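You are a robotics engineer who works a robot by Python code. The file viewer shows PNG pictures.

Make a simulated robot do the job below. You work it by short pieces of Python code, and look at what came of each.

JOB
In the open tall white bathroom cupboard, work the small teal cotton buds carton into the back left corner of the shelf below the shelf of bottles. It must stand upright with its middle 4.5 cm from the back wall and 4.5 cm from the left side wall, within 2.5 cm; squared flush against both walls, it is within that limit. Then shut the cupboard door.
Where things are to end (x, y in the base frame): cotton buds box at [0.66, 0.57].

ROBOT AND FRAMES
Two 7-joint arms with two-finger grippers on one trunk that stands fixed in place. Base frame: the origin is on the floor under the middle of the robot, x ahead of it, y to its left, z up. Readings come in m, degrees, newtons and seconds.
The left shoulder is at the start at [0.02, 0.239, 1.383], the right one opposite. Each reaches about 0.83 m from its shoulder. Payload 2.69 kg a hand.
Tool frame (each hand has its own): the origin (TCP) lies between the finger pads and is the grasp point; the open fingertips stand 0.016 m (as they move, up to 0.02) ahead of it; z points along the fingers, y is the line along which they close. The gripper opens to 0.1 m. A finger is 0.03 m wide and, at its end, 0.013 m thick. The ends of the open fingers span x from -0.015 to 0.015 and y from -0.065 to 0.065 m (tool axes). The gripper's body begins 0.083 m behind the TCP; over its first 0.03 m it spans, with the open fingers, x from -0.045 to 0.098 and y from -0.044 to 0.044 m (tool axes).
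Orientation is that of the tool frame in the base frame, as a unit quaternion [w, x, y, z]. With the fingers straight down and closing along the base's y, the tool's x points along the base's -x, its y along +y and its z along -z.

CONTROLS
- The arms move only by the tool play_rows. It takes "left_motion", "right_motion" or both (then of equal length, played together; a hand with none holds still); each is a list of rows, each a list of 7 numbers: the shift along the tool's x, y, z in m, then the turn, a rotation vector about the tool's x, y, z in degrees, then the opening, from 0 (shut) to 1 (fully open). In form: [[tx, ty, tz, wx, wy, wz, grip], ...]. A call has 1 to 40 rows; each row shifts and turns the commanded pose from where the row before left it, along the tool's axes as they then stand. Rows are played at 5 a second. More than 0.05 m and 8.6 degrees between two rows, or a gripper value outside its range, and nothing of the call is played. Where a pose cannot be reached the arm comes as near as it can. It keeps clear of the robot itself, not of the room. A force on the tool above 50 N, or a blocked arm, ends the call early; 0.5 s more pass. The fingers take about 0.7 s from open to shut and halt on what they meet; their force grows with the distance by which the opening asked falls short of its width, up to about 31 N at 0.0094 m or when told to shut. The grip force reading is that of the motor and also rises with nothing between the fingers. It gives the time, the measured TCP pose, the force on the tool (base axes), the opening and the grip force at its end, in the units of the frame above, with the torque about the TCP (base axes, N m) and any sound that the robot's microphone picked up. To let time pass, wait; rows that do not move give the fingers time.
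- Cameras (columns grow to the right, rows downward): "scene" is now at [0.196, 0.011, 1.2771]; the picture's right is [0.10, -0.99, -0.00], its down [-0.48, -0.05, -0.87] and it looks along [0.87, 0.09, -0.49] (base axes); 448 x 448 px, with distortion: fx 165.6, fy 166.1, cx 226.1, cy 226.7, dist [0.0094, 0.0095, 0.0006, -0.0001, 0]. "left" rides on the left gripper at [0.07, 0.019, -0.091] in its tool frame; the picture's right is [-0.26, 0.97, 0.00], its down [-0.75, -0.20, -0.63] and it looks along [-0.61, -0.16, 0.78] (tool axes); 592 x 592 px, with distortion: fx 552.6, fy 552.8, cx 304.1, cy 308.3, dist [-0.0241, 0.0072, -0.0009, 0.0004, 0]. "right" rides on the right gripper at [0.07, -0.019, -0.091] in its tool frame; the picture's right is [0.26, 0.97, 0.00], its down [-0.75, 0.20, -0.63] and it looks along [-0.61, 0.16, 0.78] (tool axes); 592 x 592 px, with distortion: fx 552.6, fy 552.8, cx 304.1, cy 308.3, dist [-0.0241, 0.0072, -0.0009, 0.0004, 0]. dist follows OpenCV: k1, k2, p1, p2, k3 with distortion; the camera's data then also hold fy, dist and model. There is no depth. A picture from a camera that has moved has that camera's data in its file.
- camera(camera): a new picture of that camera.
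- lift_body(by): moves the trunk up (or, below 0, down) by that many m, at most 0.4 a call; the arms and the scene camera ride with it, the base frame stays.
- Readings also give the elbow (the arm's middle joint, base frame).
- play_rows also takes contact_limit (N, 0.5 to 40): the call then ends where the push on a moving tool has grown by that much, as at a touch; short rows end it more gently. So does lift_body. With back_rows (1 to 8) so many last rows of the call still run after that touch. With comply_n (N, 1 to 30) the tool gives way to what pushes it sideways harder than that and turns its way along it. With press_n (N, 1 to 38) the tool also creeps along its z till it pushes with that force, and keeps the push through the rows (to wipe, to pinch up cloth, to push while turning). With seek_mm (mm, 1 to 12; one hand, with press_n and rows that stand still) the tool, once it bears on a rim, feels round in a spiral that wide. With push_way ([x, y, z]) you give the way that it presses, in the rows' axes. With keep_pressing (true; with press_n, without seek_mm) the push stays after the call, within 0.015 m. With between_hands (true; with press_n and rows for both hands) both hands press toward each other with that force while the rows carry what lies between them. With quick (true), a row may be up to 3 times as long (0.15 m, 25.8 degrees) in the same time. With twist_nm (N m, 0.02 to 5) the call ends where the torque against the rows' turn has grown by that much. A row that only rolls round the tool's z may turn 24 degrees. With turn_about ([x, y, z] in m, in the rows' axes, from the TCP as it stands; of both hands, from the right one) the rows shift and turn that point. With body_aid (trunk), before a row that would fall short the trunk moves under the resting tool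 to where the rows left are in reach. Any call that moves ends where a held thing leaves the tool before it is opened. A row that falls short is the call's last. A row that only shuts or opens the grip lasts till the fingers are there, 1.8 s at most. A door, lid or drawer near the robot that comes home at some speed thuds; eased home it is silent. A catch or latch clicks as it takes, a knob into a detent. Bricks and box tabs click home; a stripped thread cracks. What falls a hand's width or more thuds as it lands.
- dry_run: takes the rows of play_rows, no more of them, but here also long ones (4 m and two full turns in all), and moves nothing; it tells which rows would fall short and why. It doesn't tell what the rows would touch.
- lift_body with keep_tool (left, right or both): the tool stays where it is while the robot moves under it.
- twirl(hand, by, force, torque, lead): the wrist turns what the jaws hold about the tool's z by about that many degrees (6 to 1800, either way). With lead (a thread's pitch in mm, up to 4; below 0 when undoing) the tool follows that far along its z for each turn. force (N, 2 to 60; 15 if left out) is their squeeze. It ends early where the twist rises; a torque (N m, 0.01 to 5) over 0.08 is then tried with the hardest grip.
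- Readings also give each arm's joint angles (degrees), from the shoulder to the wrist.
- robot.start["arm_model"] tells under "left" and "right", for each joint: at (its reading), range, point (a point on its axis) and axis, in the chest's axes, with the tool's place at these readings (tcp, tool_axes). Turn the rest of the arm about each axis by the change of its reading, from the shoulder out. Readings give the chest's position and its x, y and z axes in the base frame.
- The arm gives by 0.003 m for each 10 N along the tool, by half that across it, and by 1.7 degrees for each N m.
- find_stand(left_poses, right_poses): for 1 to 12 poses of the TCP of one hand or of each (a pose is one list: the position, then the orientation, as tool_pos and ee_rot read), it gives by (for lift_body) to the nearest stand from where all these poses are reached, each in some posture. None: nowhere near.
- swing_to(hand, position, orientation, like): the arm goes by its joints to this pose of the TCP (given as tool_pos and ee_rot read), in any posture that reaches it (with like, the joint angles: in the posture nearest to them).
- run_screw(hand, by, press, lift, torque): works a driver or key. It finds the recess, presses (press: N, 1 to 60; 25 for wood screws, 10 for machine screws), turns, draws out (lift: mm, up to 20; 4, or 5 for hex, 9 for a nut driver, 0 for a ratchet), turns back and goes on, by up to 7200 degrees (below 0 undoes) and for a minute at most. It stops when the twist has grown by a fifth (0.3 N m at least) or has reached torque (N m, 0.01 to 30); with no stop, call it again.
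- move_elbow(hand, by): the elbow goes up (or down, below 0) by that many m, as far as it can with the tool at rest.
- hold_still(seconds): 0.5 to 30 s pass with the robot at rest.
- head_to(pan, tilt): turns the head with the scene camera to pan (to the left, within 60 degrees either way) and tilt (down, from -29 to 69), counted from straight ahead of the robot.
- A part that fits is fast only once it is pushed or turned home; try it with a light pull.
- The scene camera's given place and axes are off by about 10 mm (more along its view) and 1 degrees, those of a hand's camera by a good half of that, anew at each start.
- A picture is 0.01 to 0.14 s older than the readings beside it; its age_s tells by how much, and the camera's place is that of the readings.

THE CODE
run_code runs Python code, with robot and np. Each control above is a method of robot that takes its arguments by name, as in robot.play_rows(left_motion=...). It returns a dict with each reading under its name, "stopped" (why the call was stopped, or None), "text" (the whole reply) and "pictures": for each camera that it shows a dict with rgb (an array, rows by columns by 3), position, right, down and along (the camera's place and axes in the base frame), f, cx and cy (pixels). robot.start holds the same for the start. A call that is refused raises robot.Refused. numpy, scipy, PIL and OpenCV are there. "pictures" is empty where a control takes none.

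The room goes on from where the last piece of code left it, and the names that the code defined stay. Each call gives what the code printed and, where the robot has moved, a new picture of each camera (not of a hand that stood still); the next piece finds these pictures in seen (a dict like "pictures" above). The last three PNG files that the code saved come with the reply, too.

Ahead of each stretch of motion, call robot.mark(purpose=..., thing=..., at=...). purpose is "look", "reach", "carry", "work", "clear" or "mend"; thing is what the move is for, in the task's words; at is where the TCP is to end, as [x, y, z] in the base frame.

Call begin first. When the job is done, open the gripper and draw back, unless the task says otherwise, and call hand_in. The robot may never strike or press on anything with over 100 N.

Request:
begin()

```text
The code runs in /workdir/runs/start0.
time_s: 0.0
left_tool_pos: [0.318, 0.2936, 1.4712]
left_ee_rot: [0.001, 0.0, 1.0, 0.002]
left_wrist_force: [0.6, 0.0, 0.3]
left_wrist_torque: [-0.01, 0.0, -0.03]
left_opening: 0.1
left_grasp_force: 0.0
left_joint angles: [153.1, 58.5, 71.1, 109.9, 132.1, 112.0, -125.7]
left_elbow: [0.1158, 0.4973, 1.5515]
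right_tool_pos: [0.4679, -0.0327, 1.3763]
right_ee_rot: [-0.001, 0.0, 1.0, -0.001]
right_wrist_force: [-1.4, -0.7, -0.3]
right_wrist_torque: [0.0, -0.01, -0.02]
right_opening: 0.1002
right_grasp_force: 0.1
right_joint angles: [151.2, -5.5, 32.0, 80.0, -11.8, -72.2, 34.3]
right_elbow: [0.1964, -0.1916, 1.65]
trunk travel left (down, up): [-0.61, 0.08]
chest position: [0.023, 0.0, 1.3823]
chest axes: [[0.9999, -0.0003, -0.0172], [0.0003, 1.0, -0.0001], [0.0172, 0.0001, 0.9999]]
head pan, tilt: [6.0, 28.2]
at 0 s; pictures: scene, right, left
```

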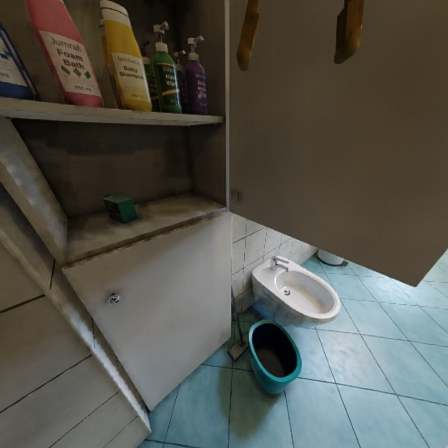

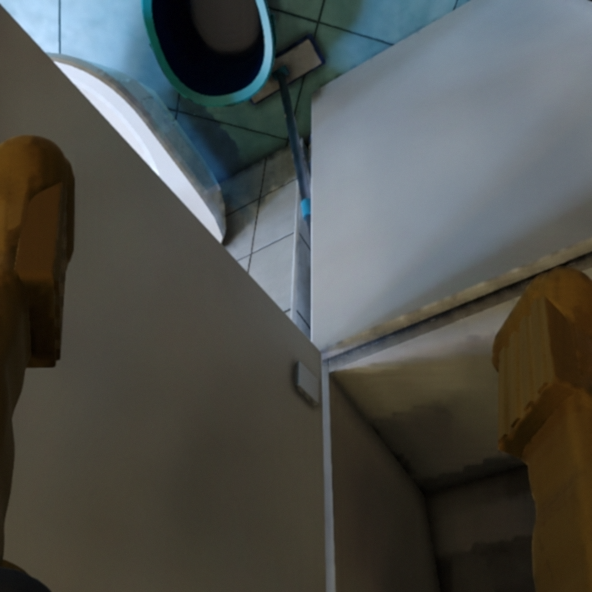

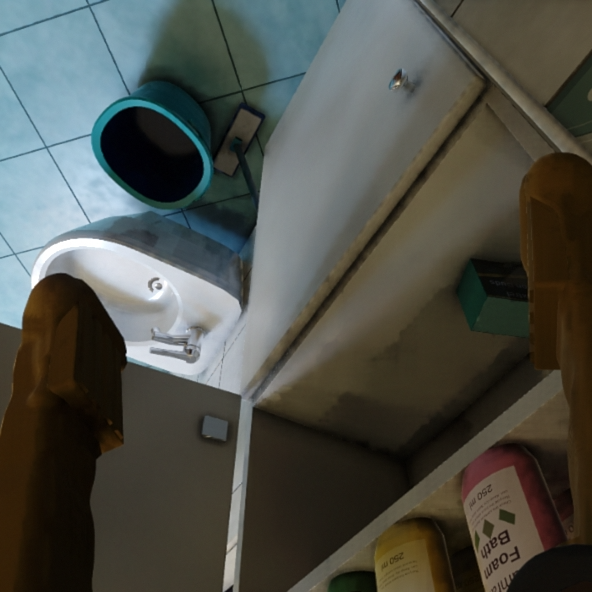

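```python
import pickle, cv2
from PIL import Image
print(robot.start.keys())
for k,v in robot.start['pictures'].items():
    print(k,{a:(b if a!='rgb' else b.shape) for a,b in v.items()})
print(robot.start['arm_model'])
print(robot.start['text'])
P0=robot.start['pictures']
def up(p,name,box=None,s=2,g=1.0):
    im=p['rgb'] if isinstance(p,dict) else p
    im=np.asarray(im).astype(np.uint8)
    if g!=1: im=(255*(im/255.)**g).astype(np.uint8)
    im=Image.fromarray(im)
    if box: im=im.crop(box)
    im=im.resize((int(im.width*s),int(im.height*s)),Image.BICUBIC)
    im.save(name)
up(P0['scene'],'s0.png',s=2.5,g=0.6)
up(P0['left'],'l0.png',s=2,g=0.6)
up(P0['right'],'r0.png',s=2,g=0.6)
```

```text
dict_keys(['stopped', 'text', 'time_s', 'left_tool_pos', 'left_ee_rot', 'left_wrist_force', 'left_wrist_torque', 'left_opening', 'left_grasp_force', 'left_joint angles', 'left_elbow', 'right_tool_pos', 'right_ee_rot', 'right_wrist_force', 'right_wrist_torque', 'right_opening', 'right_grasp_force', 'right_joint angles', 'right_elbow', 'trunk travel left (down, up)', 'chest position', 'chest axes', 'head pan, tilt', 'pictures', 'arm_model'])
scene {'position': array([0.196 , 0.011 , 1.2771]), 'right': array([ 0.1037, -0.9946, -0.0017]), 'down': array([-0.4844, -0.049 , -0.8735]), 'along': array([ 0.8687,  0.0914, -0.4868]), 'f': 165.6, 'cx': 226.1, 'cy': 226.7, 'fy': 166.1, 'dist': array([ 0.0094,  0.0095,  0.0006, -0.0001,  0.    ]), 'model': 'radial', 'age_s': 0.04, 'rgb': (448, 448, 3)}
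right {'position': array([ 0.3999, -0.0522,  1.4704]), 'right': array([-0.2586,  0.966 , -0.002 ]), 'down': array([0.751 , 0.2023, 0.6285]), 'along': array([ 0.6075,  0.161 , -0.7778]), 'f': 552.6, 'cx': 304.1, 'cy': 308.3, 'fy': 552.8, 'dist': array([-0.0241,  0.0072, -0.0009,  0.0004,  0.    ]), 'model': 'radial', 'age_s': 0.024, 'rgb': (592, 592, 3)}
left {'position': array([0.2477, 0.3108, 1.5629]), 'right': array([0.2573, 0.9664, 0.0061]), 'down': array([ 0.7504, -0.2038,  0.6288]), 'along': array([ 0.6088, -0.1572, -0.7776]), 'f': 552.6, 'cx': 304.1, 'cy': 308.3, 'fy': 552.8, 'dist': array([-0.0241,  0.0072, -0.0009,  0.0004,  0.    ]), 'model': 'radial', 'age_s': 0.045, 'rgb': (592, 592, 3)}
{'left': {'at': [153.12, 58.47, 71.11, 109.86, 132.12, 112.0, -125.66], 'range': [[-66.0, 170.0], [-23.0, 147.0], [-147.0, 147.0], [2.0, 144.0], [-164.0, 164.0], [-115.0, 115.0], [-172.0, 172.0]], 'point': [[-0.0039, 0.1697, 0.0004], [-0.0039, 0.2387, 0.0004], [0.0182, 0.3212, 0.0459], [0.0888, 0.4989, 0.1694], [0.1518, 0.4457, 0.2254], [0.2586, 0.2929, 0.3043], [0.2606, 0.2932, 0.2493]], 'axis': [[0.0, -1.0, -0.0001], [-0.8996, 0.0, 0.4366], [-0.2283, -0.8523, -0.4705], [0.7307, 0.1694, -0.6614], [-0.5276, 0.755, -0.3895], [0.8115, 0.5835, 0.0319], [-0.0355, -0.0053, 0.9994]], 'slides': [False, False, False, False, False, False, False], 'tcp': [0.2659, 0.294, 0.0994], 'tool_axes': [[-0.9994, -0.0006, -0.0355], [-0.0008, 1.0, 0.0053], [0.0355, 0.0053, -0.9994]]}, 'right': {'at': [151.21, -5.46, 32.01, 80.02, -11.81, -72.17, 34.34], 'range': [[-66.0, 170.0], [-23.0, 147.0], [-147.0, 147.0], [2.0, 144.0], [-164.0, 164.0], [-115.0, 115.0], [-172.0, 172.0]], 'point': [[-0.0039, -0.1699, 0.0004], [-0.0039, -0.2389, 0.0004], [0.0411, -0.2297, 0.0855], [0.1673, -0.1926, 0.2712], [0.253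, -0.1415, 0.2724], [0.414, -0.033, 0.2156], [0.4159, -0.0331, 0.1606]], 'axis': [[0.0, -1.0, -0.0001], [0.8845, 0.0, -0.4665], [0.4644, 0.0951, 0.8805], [-0.5065, 0.8441, 0.176], [0.796, 0.5362, -0.2808], [0.5636, -0.8258, 0.0208], [0.0336, -0.0022, -0.9994]], 'slides': [False, False, False, False, False, False, False], 'tcp': [0.4209, -0.0335, 0.0107], 'tool_axes': [[-0.9994, 0.0001, -0.0336], [0.0002, 1.0, -0.0022], [0.0336, -0.0022, -0.9994]]}}
time_s: 0.0
left_tool_pos: [0.318, 0.2936, 1.4712]
left_ee_rot: [0.001, 0.0, 1.0, 0.002]
left_wrist_force: [0.6, 0.0, 0.3]
left_wrist_torque: [-0.01, 0.0, -0.03]
left_opening: 0.1
left_grasp_force: 0.0
left_joint angles: [153.1, 58.5, 71.1, 109.9, 132.1, 112.0, -125.7]
left_elbow: [0.1158, 0.4973, 1.5515]
right_tool_pos: [0.4679, -0.0327, 1.3763]
right_ee_rot: [-0.001, 0.0, 1.0, -0.001]
right_wrist_force: [-1.4, -0.7, -0.3]
right_wrist_torque: [0.0, -0.01, -0.02]
right_opening: 0.1002
right_grasp_force: 0.1
right_joint angles: [151.2, -5.5, 32.0, 80.0, -11.8, -72.2, 34.3]
right_elbow: [0.1964, -0.1916, 1.65]
trunk travel left (down, up): [-0.61, 0.08]
chest position: [0.023, 0.0, 1.3823]
chest axes: [[0.9999, -0.0003, -0.0172], [0.0003, 1.0, -0.0001], [0.0172, 0.0001, 0.9999]]
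head pan, tilt: [6.0, 28.2]
at 0 s; pictures: s0.png, l0.png, r0.png
```

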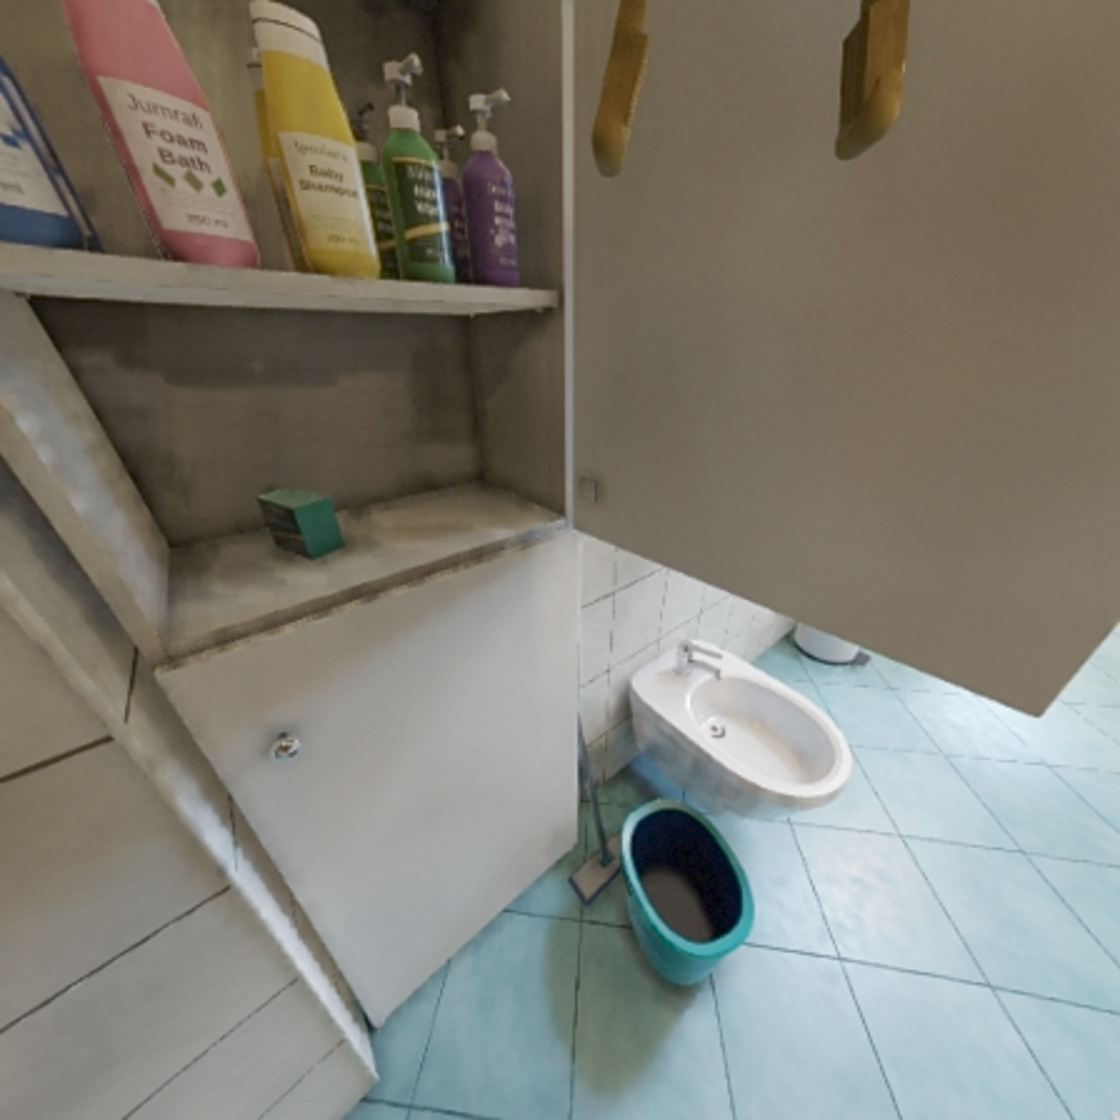

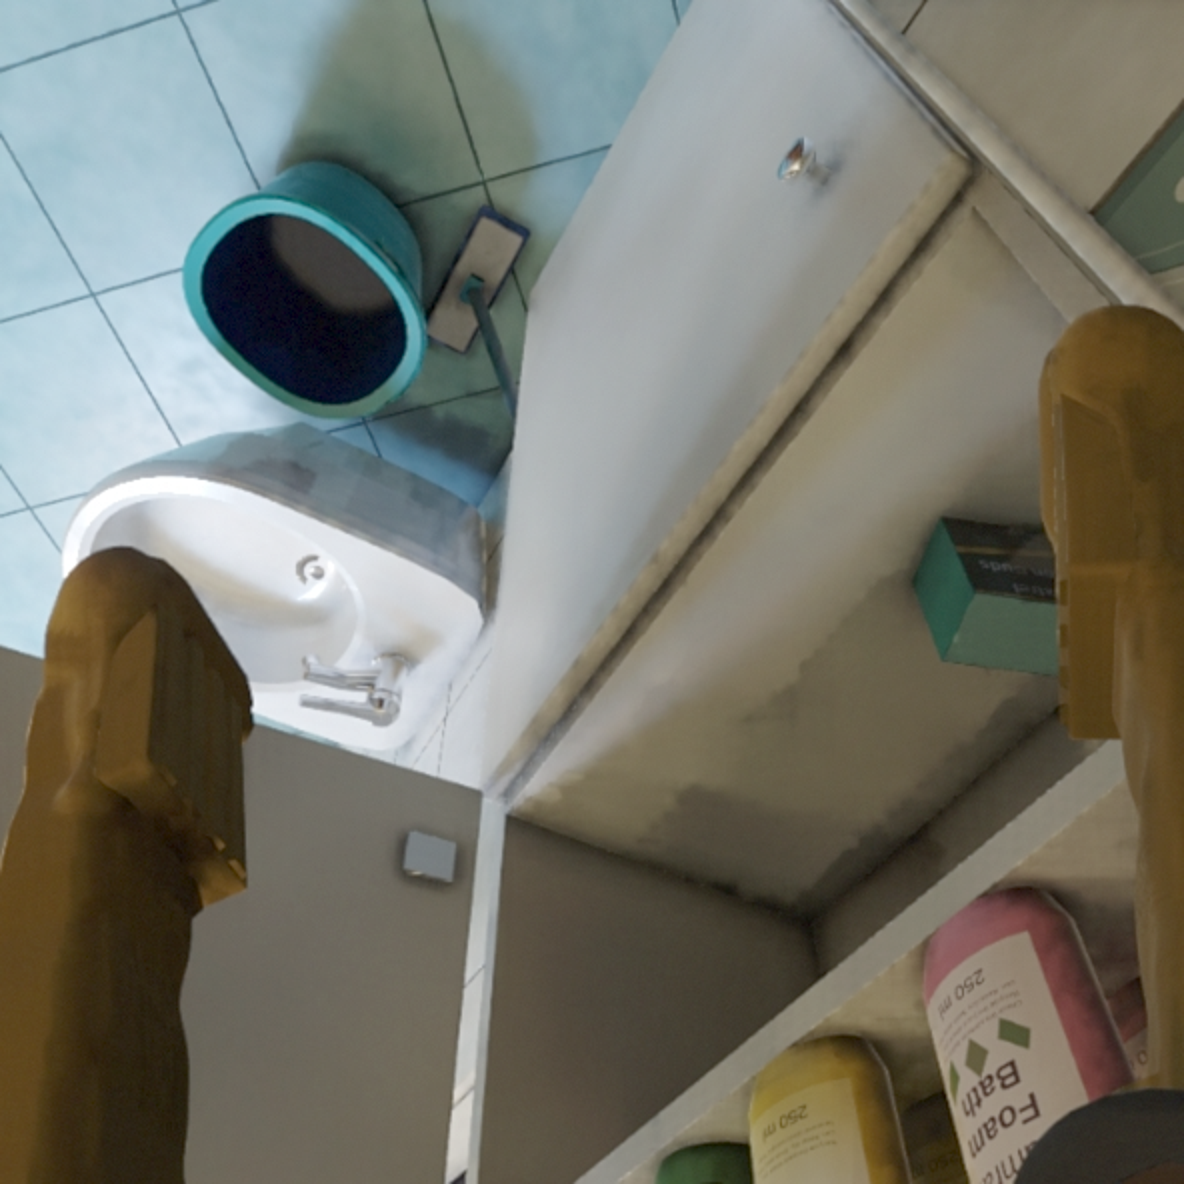

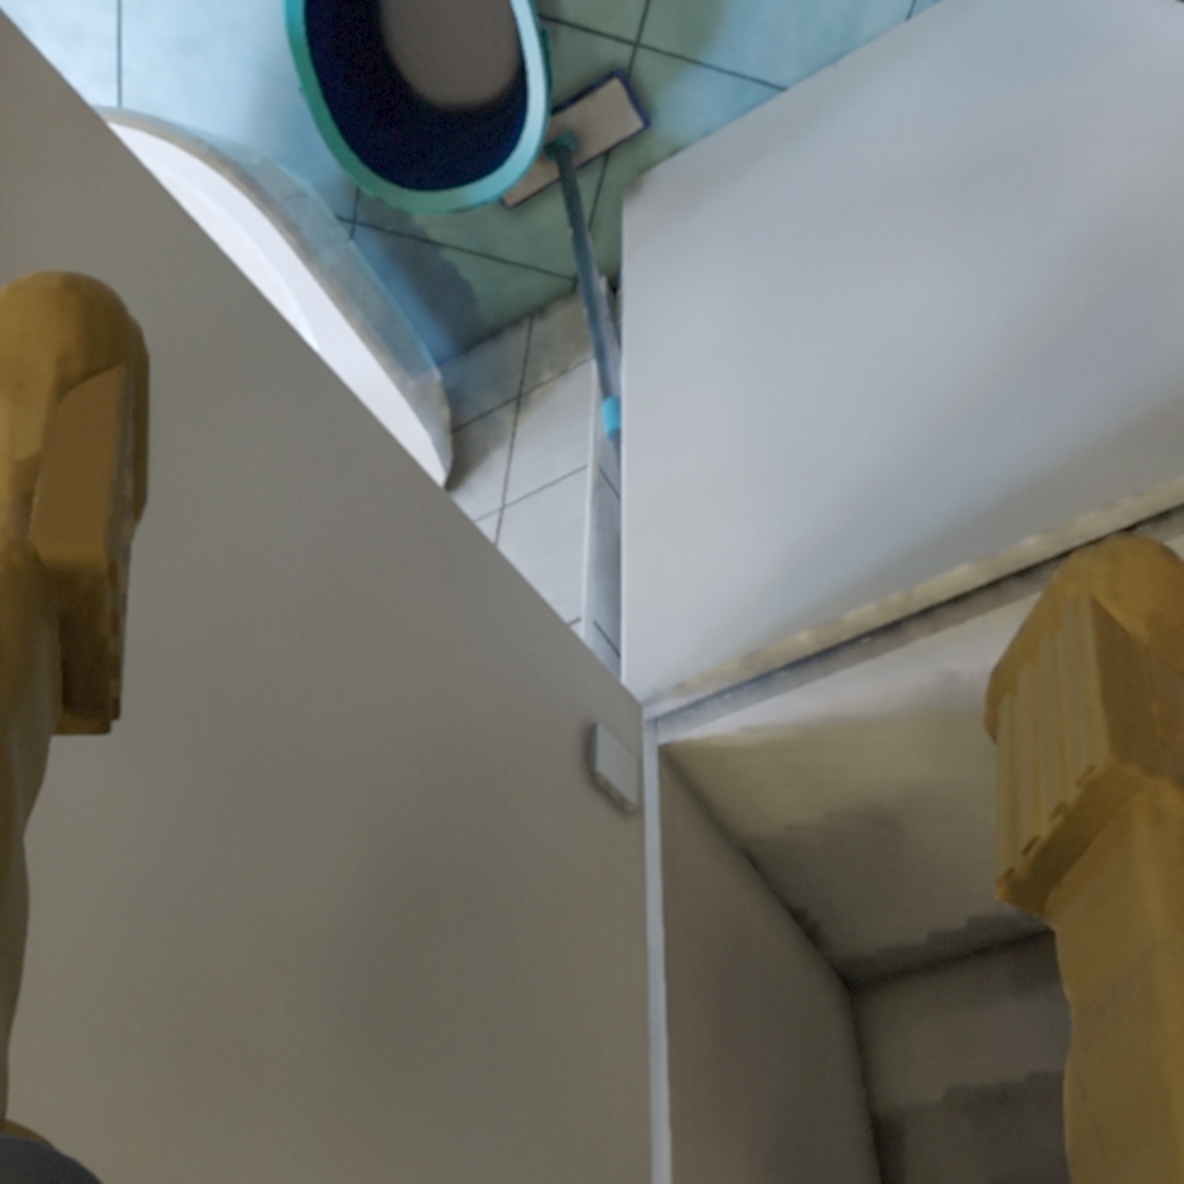

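```python
np.set_printoptions(precision=4,suppress=True)
def KM(p): return np.array([[p['f'],0,p['cx']],[0,p['fy'],p['cy']],[0,0,1.]])
def RM(p): return np.stack([p['right'],p['down'],p['along']],1)
def ray(p,u,v):
    n=cv2.undistortPoints(np.array([[[u,v]]],float),KM(p),np.array(p['dist'],float))[0,0]
    d=RM(p)@np.array([n[0],n[1],1.]); return np.array(p['position']),d/np.linalg.norm(d)
def proj(p,X):
    X=np.atleast_2d(np.array(X,float)); c=(X-p['position'])@RM(p)
    return cv2.projectPoints(c,np.zeros(3),np.zeros(3),KM(p),np.array(p['dist'],float))[0][:,0]
def tri(obs):
    A=np.zeros((3,3));b=np.zeros(3);rs=[]
    for p,u,v in obs:
        o,d=ray(p,u,v);M=np.eye(3)-np.outer(d,d);A+=M;b+=M@o;rs.append((o,M))
    X=np.linalg.solve(A,b)
    return X,[round(float(np.linalg.norm(M@(X-o))),4) for o,M in rs]
def onz(p,u,v,z):
    o,d=ray(p,u,v);return o+d*(z-o[2])/d[2]
S,L,Rr=P0['scene'],P0['left'],P0['right']
s=lambda u,v:(S,u/2.5-.3,v/2.5-.3)
l=lambda u,v:(L,u/2-.25,v/2-.25)
r=lambda u,v:(Rr,u/2-.25,v/2-.25)
print('front right',tri([s(565,520),l(507,812),r(660,745)]),tri([l(507,812),r(660,745)]))
print('back right',tri([s(483,480),l(812,918),r(848,985)]),tri([l(812,918),r(848,985)]))
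print('knob',tri([s(286,746),l(797,160)]))
print('front left',tri([s(163,660),l(972,205)]))
print('hinge blk',tri([s(590,489),l(430,856),r(615,765)]))
print('door bottom hinge',tri([s(575,529),l(482,792),r(641,705)]))
up(S,'s0c.png',box=(90,180,150,235),s=16,g=0.6)
up(L,'l0c.png',box=(440,240,560,360),s=8,g=0.6)
up(S,'s0d.png',box=(0,90,240,300),s=5,g=0.6)
```

```text
front right (array([0.8313, 0.0845, 1.0183]), [0.0086, 0.0038, 0.0101]) (array([0.8163, 0.088 , 1.0372]), [0.0021, 0.0021])
back right (array([1.0246, 0.281 , 1.0196]), [0.0098, 0.0023, 0.0118]) (array([1.006 , 0.2805, 1.0358]), [0.0044, 0.0044])
knob (array([0.4832, 0.3724, 0.8572]), [0.0033, 0.0033])
front left (array([0.4786, 0.446 , 0.9921]), [0.0023, 0.0023])
hinge blk (array([0.7898, 0.0456, 1.084 ]), [0.0093, 0.0016, 0.0097])
door bottom hinge (array([0.815 , 0.0682, 1.0086]), [0.0088, 0.0029, 0.0096])
at 0 s; pictures: s0c.png, l0c.png, s0d.png
```

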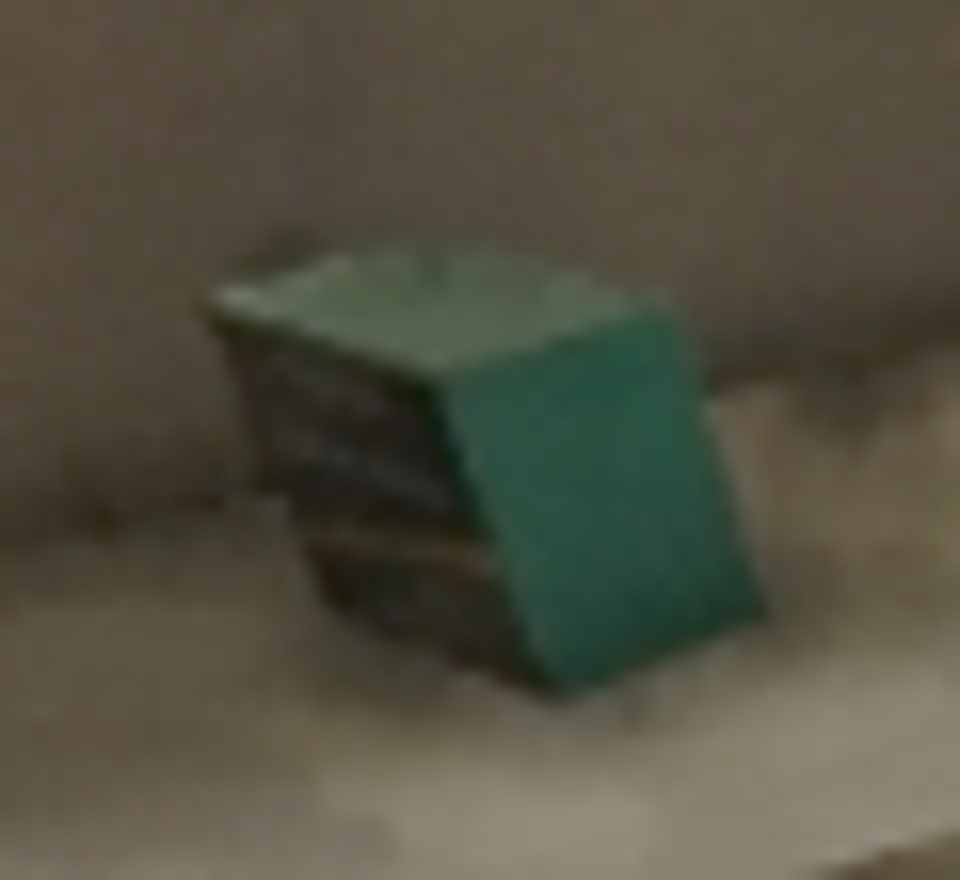

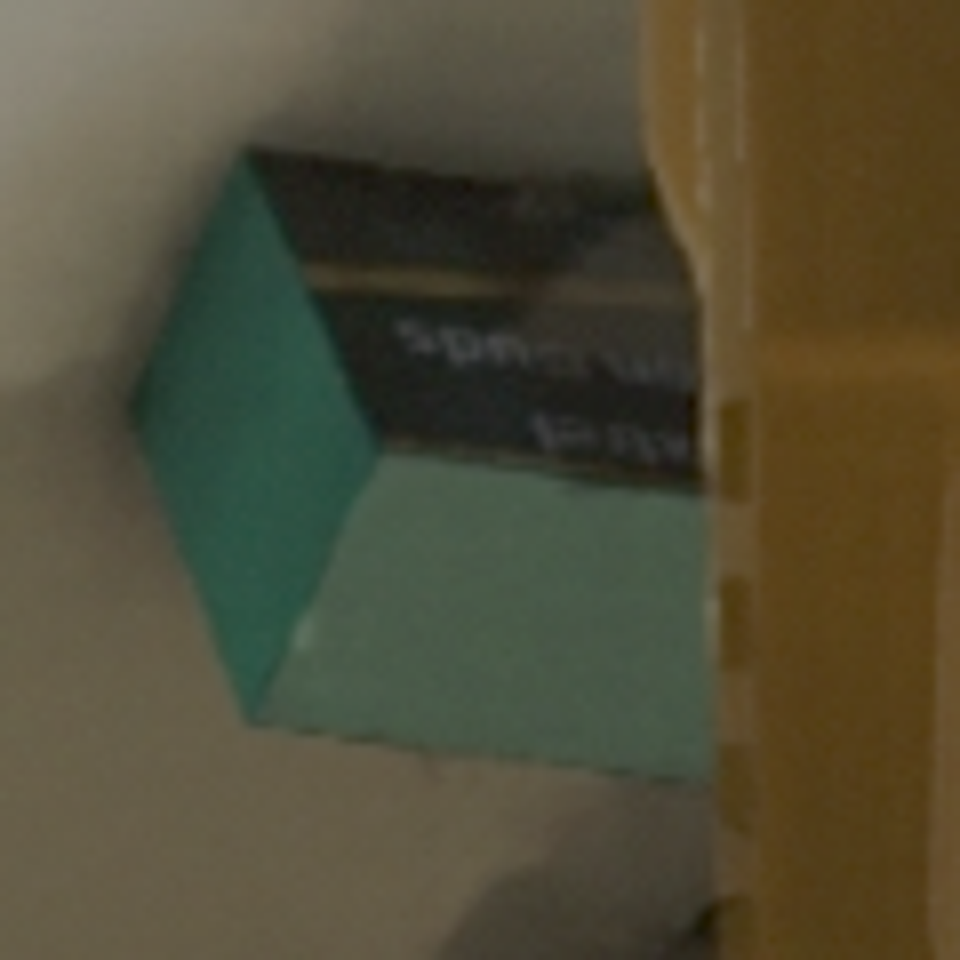

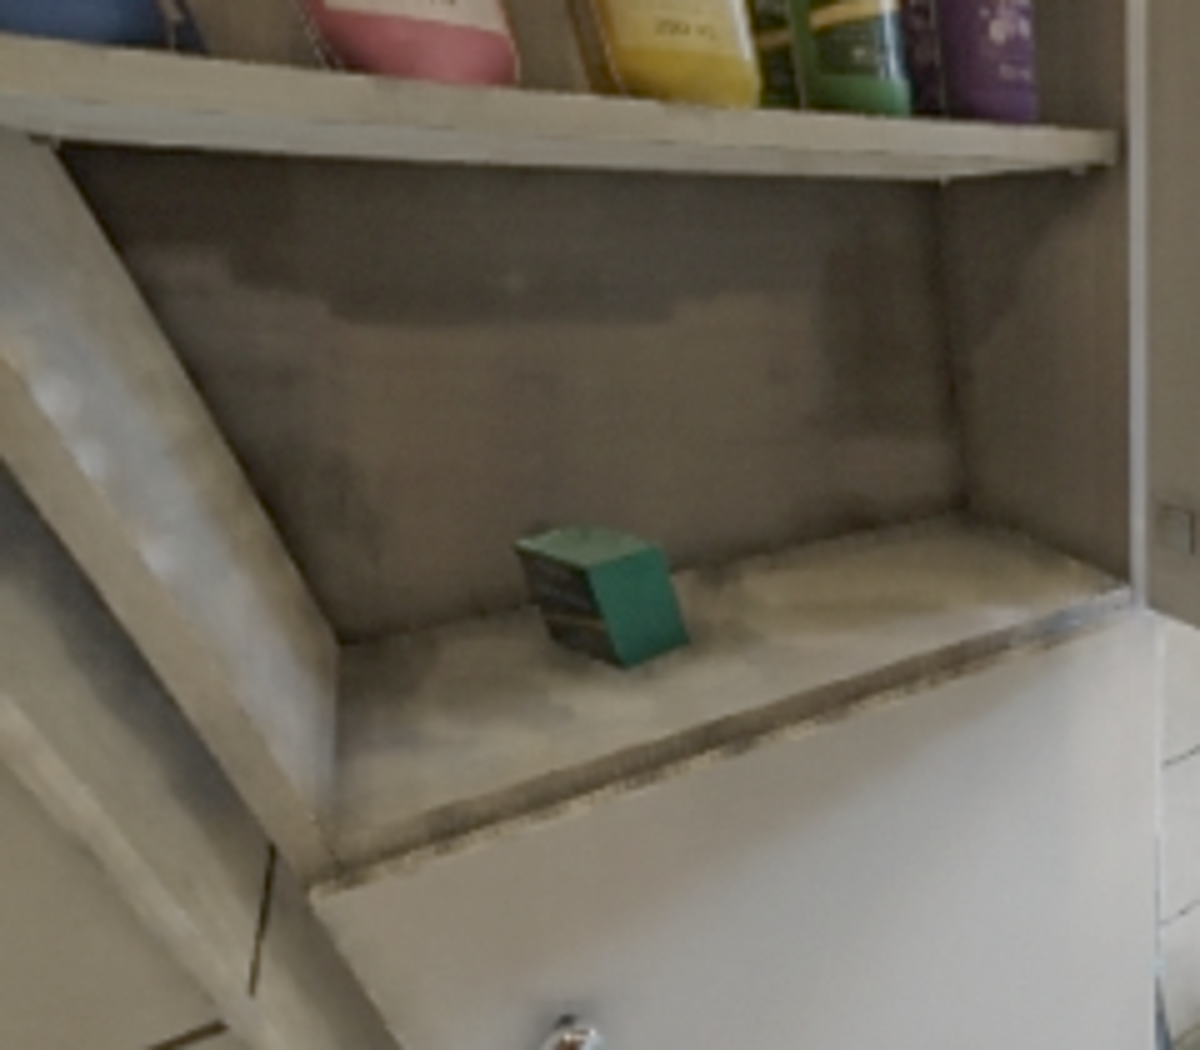

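```python
def avg(cam,n=6):
    ps=[robot.camera(camera=cam)['pictures'][cam] for i in range(n)]
    p=dict(ps[-1]); p['rgb']=np.mean([q['rgb'].astype(float) for q in ps],0); return p
from PIL import ImageDraw
def zoom(p,name,box,s,g=0.6,pts=None,lines=None,step=10):
    im=np.asarray(p['rgb'],float); im=(255*(im/255.)**g)
    x0,y0,x1,y1=box
    M=np.array([[s,0,-x0*s],[0,s,-y0*s]],float)
    o=cv2.warpAffine(im,M,(int((x1-x0)*s),int((y1-y0)*s)),flags=cv2.INTER_CUBIC)
    I=Image.fromarray(np.clip(o,0,255).astype(np.uint8)); d=ImageDraw.Draw(I)
    if lines is not None:
        for a,b in lines:
            X=np.linspace(a,b,30); X=X[((X-p['position'])@p['along'])>0.03]
            if len(X)<2: continue
            c=(X-p['position'])@RM(p); X=X[np.hypot(c[:,0],c[:,1])/c[:,2]<2.2]
            if len(X)<2: continue
            q=(proj(p,X)-[x0,y0])*s; d.line([tuple(t) for t in q],fill=(255,0,0))
    if pts is not None:
        for q in (proj(p,pts)-[x0,y0])*s: d.ellipse([q[0]-3,q[1]-3,q[0]+3,q[1]+3],outline=(255,255,0))
    I.save(name)
S=avg('scene');L=avg('left');Rr=avg('right')
zoom(S,'a.png',(150,240,350,440),6)
zoom(S,'b.png',(40,170,250,320),6)
zoom(S,'c.png',(200,0,400,140),6)
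```

```text
at 0 s; pictures: a.png, b.png, c.png
```

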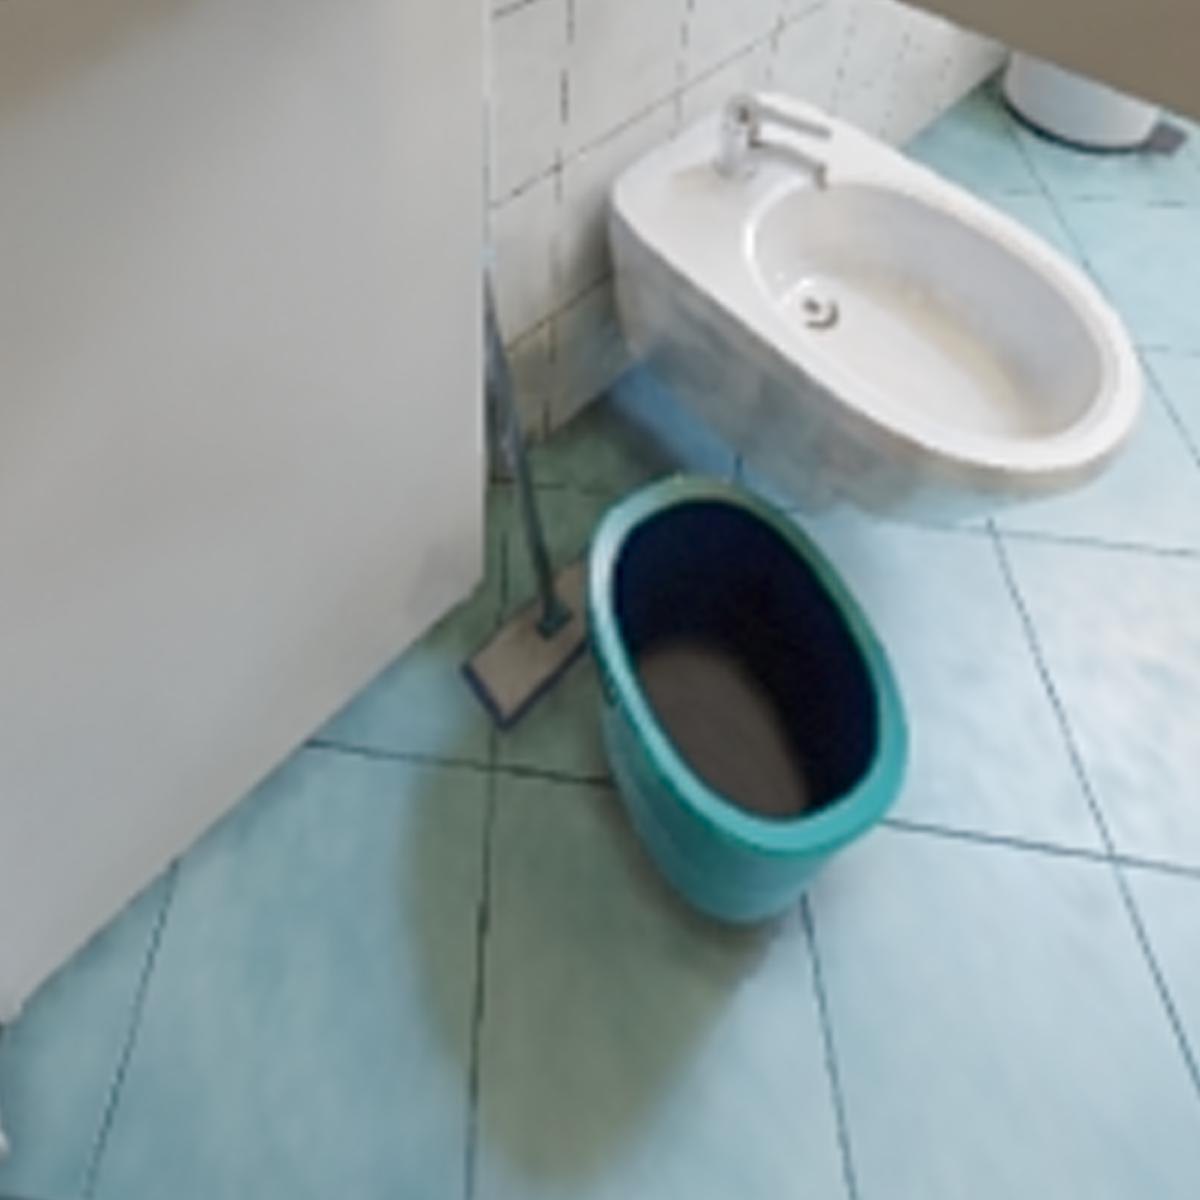

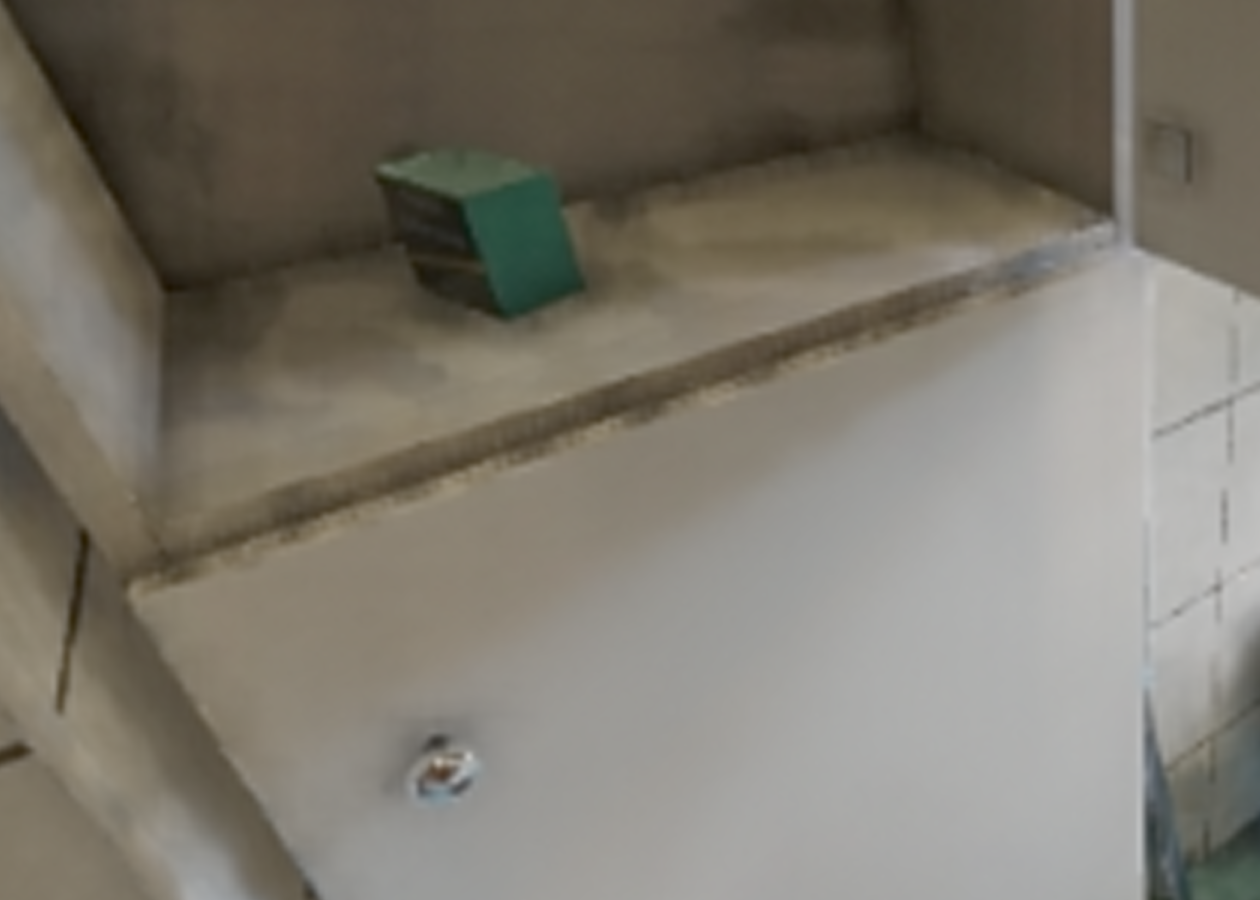

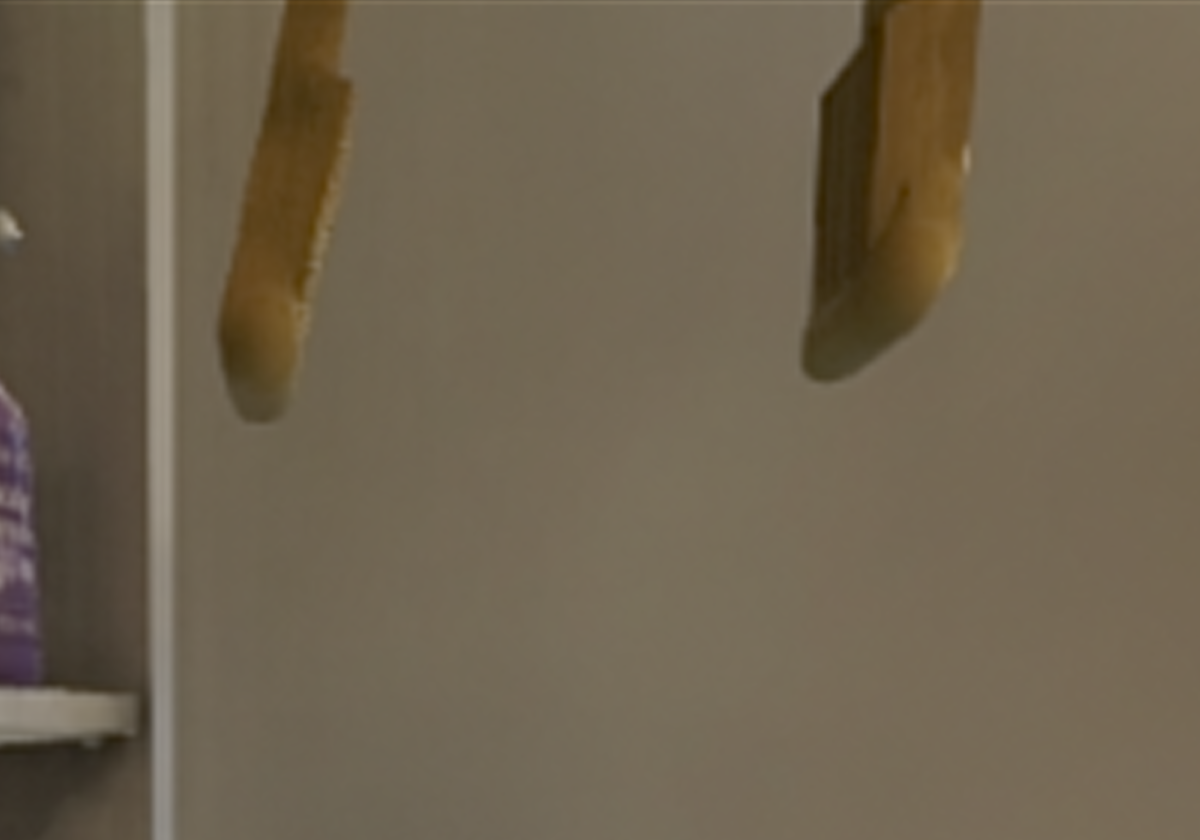

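```python
from scipy.optimize import least_squares
from scipy.spatial.transform import Rotation as Ro, Slerp
S['cam']='scene';L['cam']='left';Rr['cam']='right'
s=lambda u,v:(S,u/2.5-.3,v/2.5-.3)
l=lambda u,v:(L,u/2-.25,v/2-.25)
r=lambda u,v:(Rr,u/2-.25,v/2-.25)
a_=lambda u,v:(S,150+u/6,240+v/6)
b_=lambda u,v:(S,40+u/6,170+v/6)
c_=lambda u,v:(S,200+u/6,v/6)
d_=lambda u,v:(S,u/5-.4,90+v/5-.4)
lc=lambda u,v:(L,440+u/8-.44,240+v/8-.44)
def corr(p,e):
    q=dict(p);R=RM(p);u,_,vt=np.linalg.svd(R);R=u@vt
    q['position']=p['position']+R@e[:3];R2=R@Ro.from_rotvec(e[3:]).as_matrix()
    q['right'],q['down'],q['along']=R2.T;return q
par0=dict(ox=.66,oy=.634,th=np.radians(45),W=.5,D=.26,z=1.01,zu=1.30,bx=.68,by=.42,bth=np.radians(80),bl=.08,bw=.05,bh=.065)
def cup(P,u,d,z): # u from left wall to right, d from back wall outwards
    n=np.array([np.cos(P['th']),np.sin(P['th']),0]);t=np.array([n[1],-n[0],0])
    return np.array([P['ox'],P['oy'],z])+u*t-d*n
def box(P,i,j,k,pre='b'):
    n=np.array([np.cos(P[pre+'th']),np.sin(P[pre+'th']),0]);t=np.array([n[1],-n[0],0])
    return np.array([P[pre+'x'],P[pre+'y'],P['z']+k*P['bh']])+i*n*P['bl']/2+j*t*P['bw']/2
model=[(lambda P:cup(P,0,0,P['z']),[b_(165,290)]),
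 (lambda P:cup(P,0,P['D'],P['z']),[b_(160,535),l(972,205)]),
 (lambda P:cup(P,P['W'],0,P['z']),[b_(917,130),l(812,918),r(848,985)]),
 (lambda P:cup(P,P['W'],P['D'],P['z']),[b_(1114,220),l(507,812),r(660,745)]),
 (lambda P:cup(P,0,0,P['zu']),[d_(56,143)]),
 (lambda P:cup(P,P['W'],0,P['zu']),[d_(937,180)]),
 (lambda P:box(P,-1,-1,0),[b_(508,319),lc(245,148)]),
 (lambda P:box(P,-1,1,0),[b_(585,288),lc(130,410)]),
 (lambda P:box(P,-1,-1,1),[b_(465,200),lc(380,450)]),
 (lambda P:box(P,-1,1,1),[b_(551,174),lc(250,722)]),
 (lambda P:box(P,1,-1,1),[b_(375,170)]),
 (lambda P:box(P,1,-1,0),[b_(418,283)]),
 (lambda P:np.array([.4679+.008,-.0327+.0575,1.3763-.016]),[c_(262,420)]),
 (lambda P:np.array([.4679+.008,-.0327-.0575,1.3763-.016]),[c_(835,380)]),
]
free=[([a_(493,768),l(485,181),r(637,44)],0),([a_(1112,857),l(93,293)],0),([r(355,222),l(365,420)],0),
 ([a_(462,668),l(529,232),r(650,123)],None),([a_(505,728),l(484,207),r(620,70)],None),([a_(818,310),l(314,571)],None),
 ([a_(557,168),r(503,507)],None),([a_(552,316),r(519,397)],None),([b_(443,772),l(797,160)],None),([b_(130,595),l(957,152)],None),
 ([b_(1135,246),l(482,792),r(641,705)],None)]
# points on model lines
lines=[(lambda P:(cup(P,P['W'],P['D'],1),cup(P,P['W'],P['D'],1.4)),[c_(146,0),c_(153,830),l(478,1180),r(671,1180)])]
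cams=['scene','left','right']
def solve(par0,model,free,lines,extra=None,verbose=True):
    keys=list(par0)
    X0=[tri(o)[0] for o,_ in free]
    x0=np.r_[np.zeros(18),[par0[k] for k in keys],np.ravel(X0)]
    def res(x,show=False):
        E={c:x[6*i:6*i+6] for i,c in enumerate(cams)};P=dict(zip(keys,x[18:18+len(keys)]));X=x[18+len(keys):].reshape(-1,3)
        cache={}
        def C(p):
            if id(p) not in cache: cache[id(p)]=corr(p,E[p['cam']])
            return cache[id(p)]
        sg=lambda p:.6 if p['cam']=='scene' else 1.5
        out=[E['scene']/np.array([.006,.006,.01,.012,.012,.012]),E['left']/np.array([.004,.004,.006,.007,.007,.007]),E['right']/np.array([.004,.004,.006,.007,.007,.007])]
        for n,(f,obs) in enumerate(model):
            for p,u,v in obs:
                e=proj(C(p),f(P))[0]-[u,v];out.append(e/sg(p))
                if show and np.abs(e/sg(p)).max()>1.5:print('m',n,p['cam'],e)
        for n,((obs,z),Y) in enumerate(zip(free,X)):
            for p,u,v in obs:
                e=proj(C(p),Y)[0]-[u,v];out.append(e/sg(p))
                if show and np.abs(e/sg(p)).max()>1.5:print('f',n,p['cam'],e)
            if z is not None: out.append([(Y[2]-z)/.003])
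        for n,(f,obs) in enumerate(lines):
            A,B=f(P)
            for p,u,v in obs:
                o,d=ray(C(p),u,v);nn=np.cross(A-o,B-o);nn/=np.linalg.norm(nn);e=nn@d*p['f'];out.append([e/sg(p)])
                if show and abs(e/sg(p))>1.5:print('l',n,p['cam'],e)
        if extra: out.append(extra(P))
        return np.concatenate(out)
    so=least_squares(res,x0,loss='soft_l1',f_scale=1.5,x_scale='jac');x=so.x
    cov=np.linalg.pinv(so.jac.T@so.jac);sd=np.sqrt(np.diag(cov))
    E={c:x[6*i:6*i+6] for i,c in enumerate(cams)};P=dict(zip(keys,x[18:18+len(keys)]))
    if verbose:
        res(x,True)
        for c in cams:print(c,E[c][:3],np.degrees(E[c][3:]))
        for i,k in enumerate(keys):print(k,*( (round(np.degrees(P[k]),2),round(np.degrees(sd[18+i]),2)) if k.endswith('th') else (round(P[k],4),round(sd[18+i],4))))
    return E,P,x[18+len(keys):].reshape(-1,3)
E,P,X=solve(par0,model,free,lines);print(X);print(cup(P,.045,.045,P['z']))
Sc=corr(S,E['scene'])
print('door corner',onz(Sc,*s(1040,716)[1:],X[-1][2]))
```

```text
m 1 scene [-0.176  -1.8024]
m 5 scene [-0.9348  0.7832]
scene [-0.0064 -0.0069 -0.0131] [-0.0111 -0.3059  0.1049]
left [ 0.0014 -0.0007 -0.0032] [-0.0095  0.303   0.163 ]
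right [ 0.001  -0.0011  0.0011] [ 0.1338 -0.4023 -0.3977]
ox 0.6636 0.0054
oy 0.6401 0.0063
th 45.26 0.35
W 0.5049 0.0046
D 0.2774 0.0036
z 1.0247 0.0031
zu 1.3187 0.0027
bx 0.6902 0.005
by 0.4479 0.0049
bth 64.76 1.26
bl 0.0936 0.0044
bw 0.0483 0.0015
bh 0.0728 0.0015
[[ 0.6787  0.04   -0.    ]
 [ 0.681  -0.5684  0.0001]
 [ 0.9831 -0.2629  0.0001]
 [ 0.7578  0.0799  0.0148]
 [ 0.7104  0.0285  0.0081]
 [ 1.0542 -0.3235  0.2879]
 [ 1.0519 -0.0028  0.486 ]
 [ 1.0518 -0.0054  0.2395]
 [ 0.4746  0.3791  0.8715]
 [ 0.447   0.4424  1.0065]
 [ 0.8119  0.0729  1.0136]]
[0.6639 0.5765 1.0247]
door corner [ 0.4714 -0.3386  1.0136]
at 0 s; pictures: none, as the robot has not moved
```

```python
robot.mark(purpose="look",thing="cupboard shelf and cotton buds carton",at=list(robot.start['left_tool_pos']))
o=robot.head_to(pan=42,tilt=15);print(o['text'])
S1=avg('scene');S1['cam']='scene'
def cuplines(P):
    W,D,z,zu=P['W'],P['D'],P['z'],P['zu'];c=lambda *a:cup(P,*a)
    return [(c(0,0,z),c(W,0,z)),(c(0,D,z),c(W,D,z)),(c(0,0,z),c(0,D,z)),(c(W,0,z),c(W,D,z)),(c(0,0,z),c(0,0,zu)),(c(W,0,z),c(W,0,zu)),(c(0,D,z),c(0,D,zu+.3)),(c(W,D,z),c(W,D,zu+.3)),(c(0,0,zu),c(W,0,zu))]
def boxlines(P,pre='b'):
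    o=[]
    for k in(0,1):
        q=[box(P,i,j,k,pre) for i,j in[(-1,-1),(-1,1),(1,1),(1,-1)]];o+=[(q[i],q[(i+1)%4]) for i in range(4)]
    return o+[(box(P,i,j,0,pre),box(P,i,j,1,pre)) for i in(-1,1) for j in(-1,1)]
zoom(corr(S1,E['scene']),'a.png',(0,0,448,448),2.5,lines=cuplines(P))
zoom(corr(S1,E['scene']),'b.png',(170,210,290,310),10)
print({k:v for k,v in S1.items() if k!='rgb'})
```

```text
time_s: 1.4
left_tool_pos: [0.3176, 0.2945, 1.4703]
left_ee_rot: [0.0, 0.0, 1.0, 0.004]
left_wrist_force: [0.8, 1.0, 0.5]
left_wrist_torque: [-0.01, 0.01, 0.0]
left_opening: 0.1
left_grasp_force: 0.1
left_joint angles: [153.1, 58.6, 71.0, 110.1, 132.0, 112.0, -125.7]
left_elbow: [0.1141, 0.4977, 1.5502]
right_tool_pos: [0.4686, -0.0337, 1.3774]
right_ee_rot: [-0.001, 0.0, 1.0, -0.002]
right_wrist_force: [0.0, 0.0, 0.3]
right_wrist_torque: [0.01, -0.01, 0.0]
right_opening: 0.1002
right_grasp_force: 0.0
right_joint angles: [151.2, -5.5, 32.0, 80.1, -11.8, -72.1, 34.3]
right_elbow: [0.1964, -0.1934, 1.6521]
trunk travel left (down, up): [-0.61, 0.08]
chest position: [0.0229, 0.0, 1.3823]
chest axes: [[0.9999, -0.0003, -0.0172], [0.0003, 1.0, -0.0001], [0.0172, 0.0001, 0.9999]]
head pan, tilt: [42.0, 15.0]
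{'position': array([0.1727, 0.0724, 1.3019]), 'right': array([ 0.6694, -0.7428, -0.0115]), 'down': array([-0.2095, -0.1739, -0.9622]), 'along': array([ 0.7128,  0.6465, -0.272 ]), 'f': 165.6, 'cx': 226.1, 'cy': 226.7, 'fy': 166.1, 'dist': array([ 0.0094,  0.0095,  0.0006, -0.0001,  0.    ]), 'model': 'radial', 'age_s': 0.03, 'cam': 'scene'}
at 1 s; pictures: scene, a.png, b.png
```

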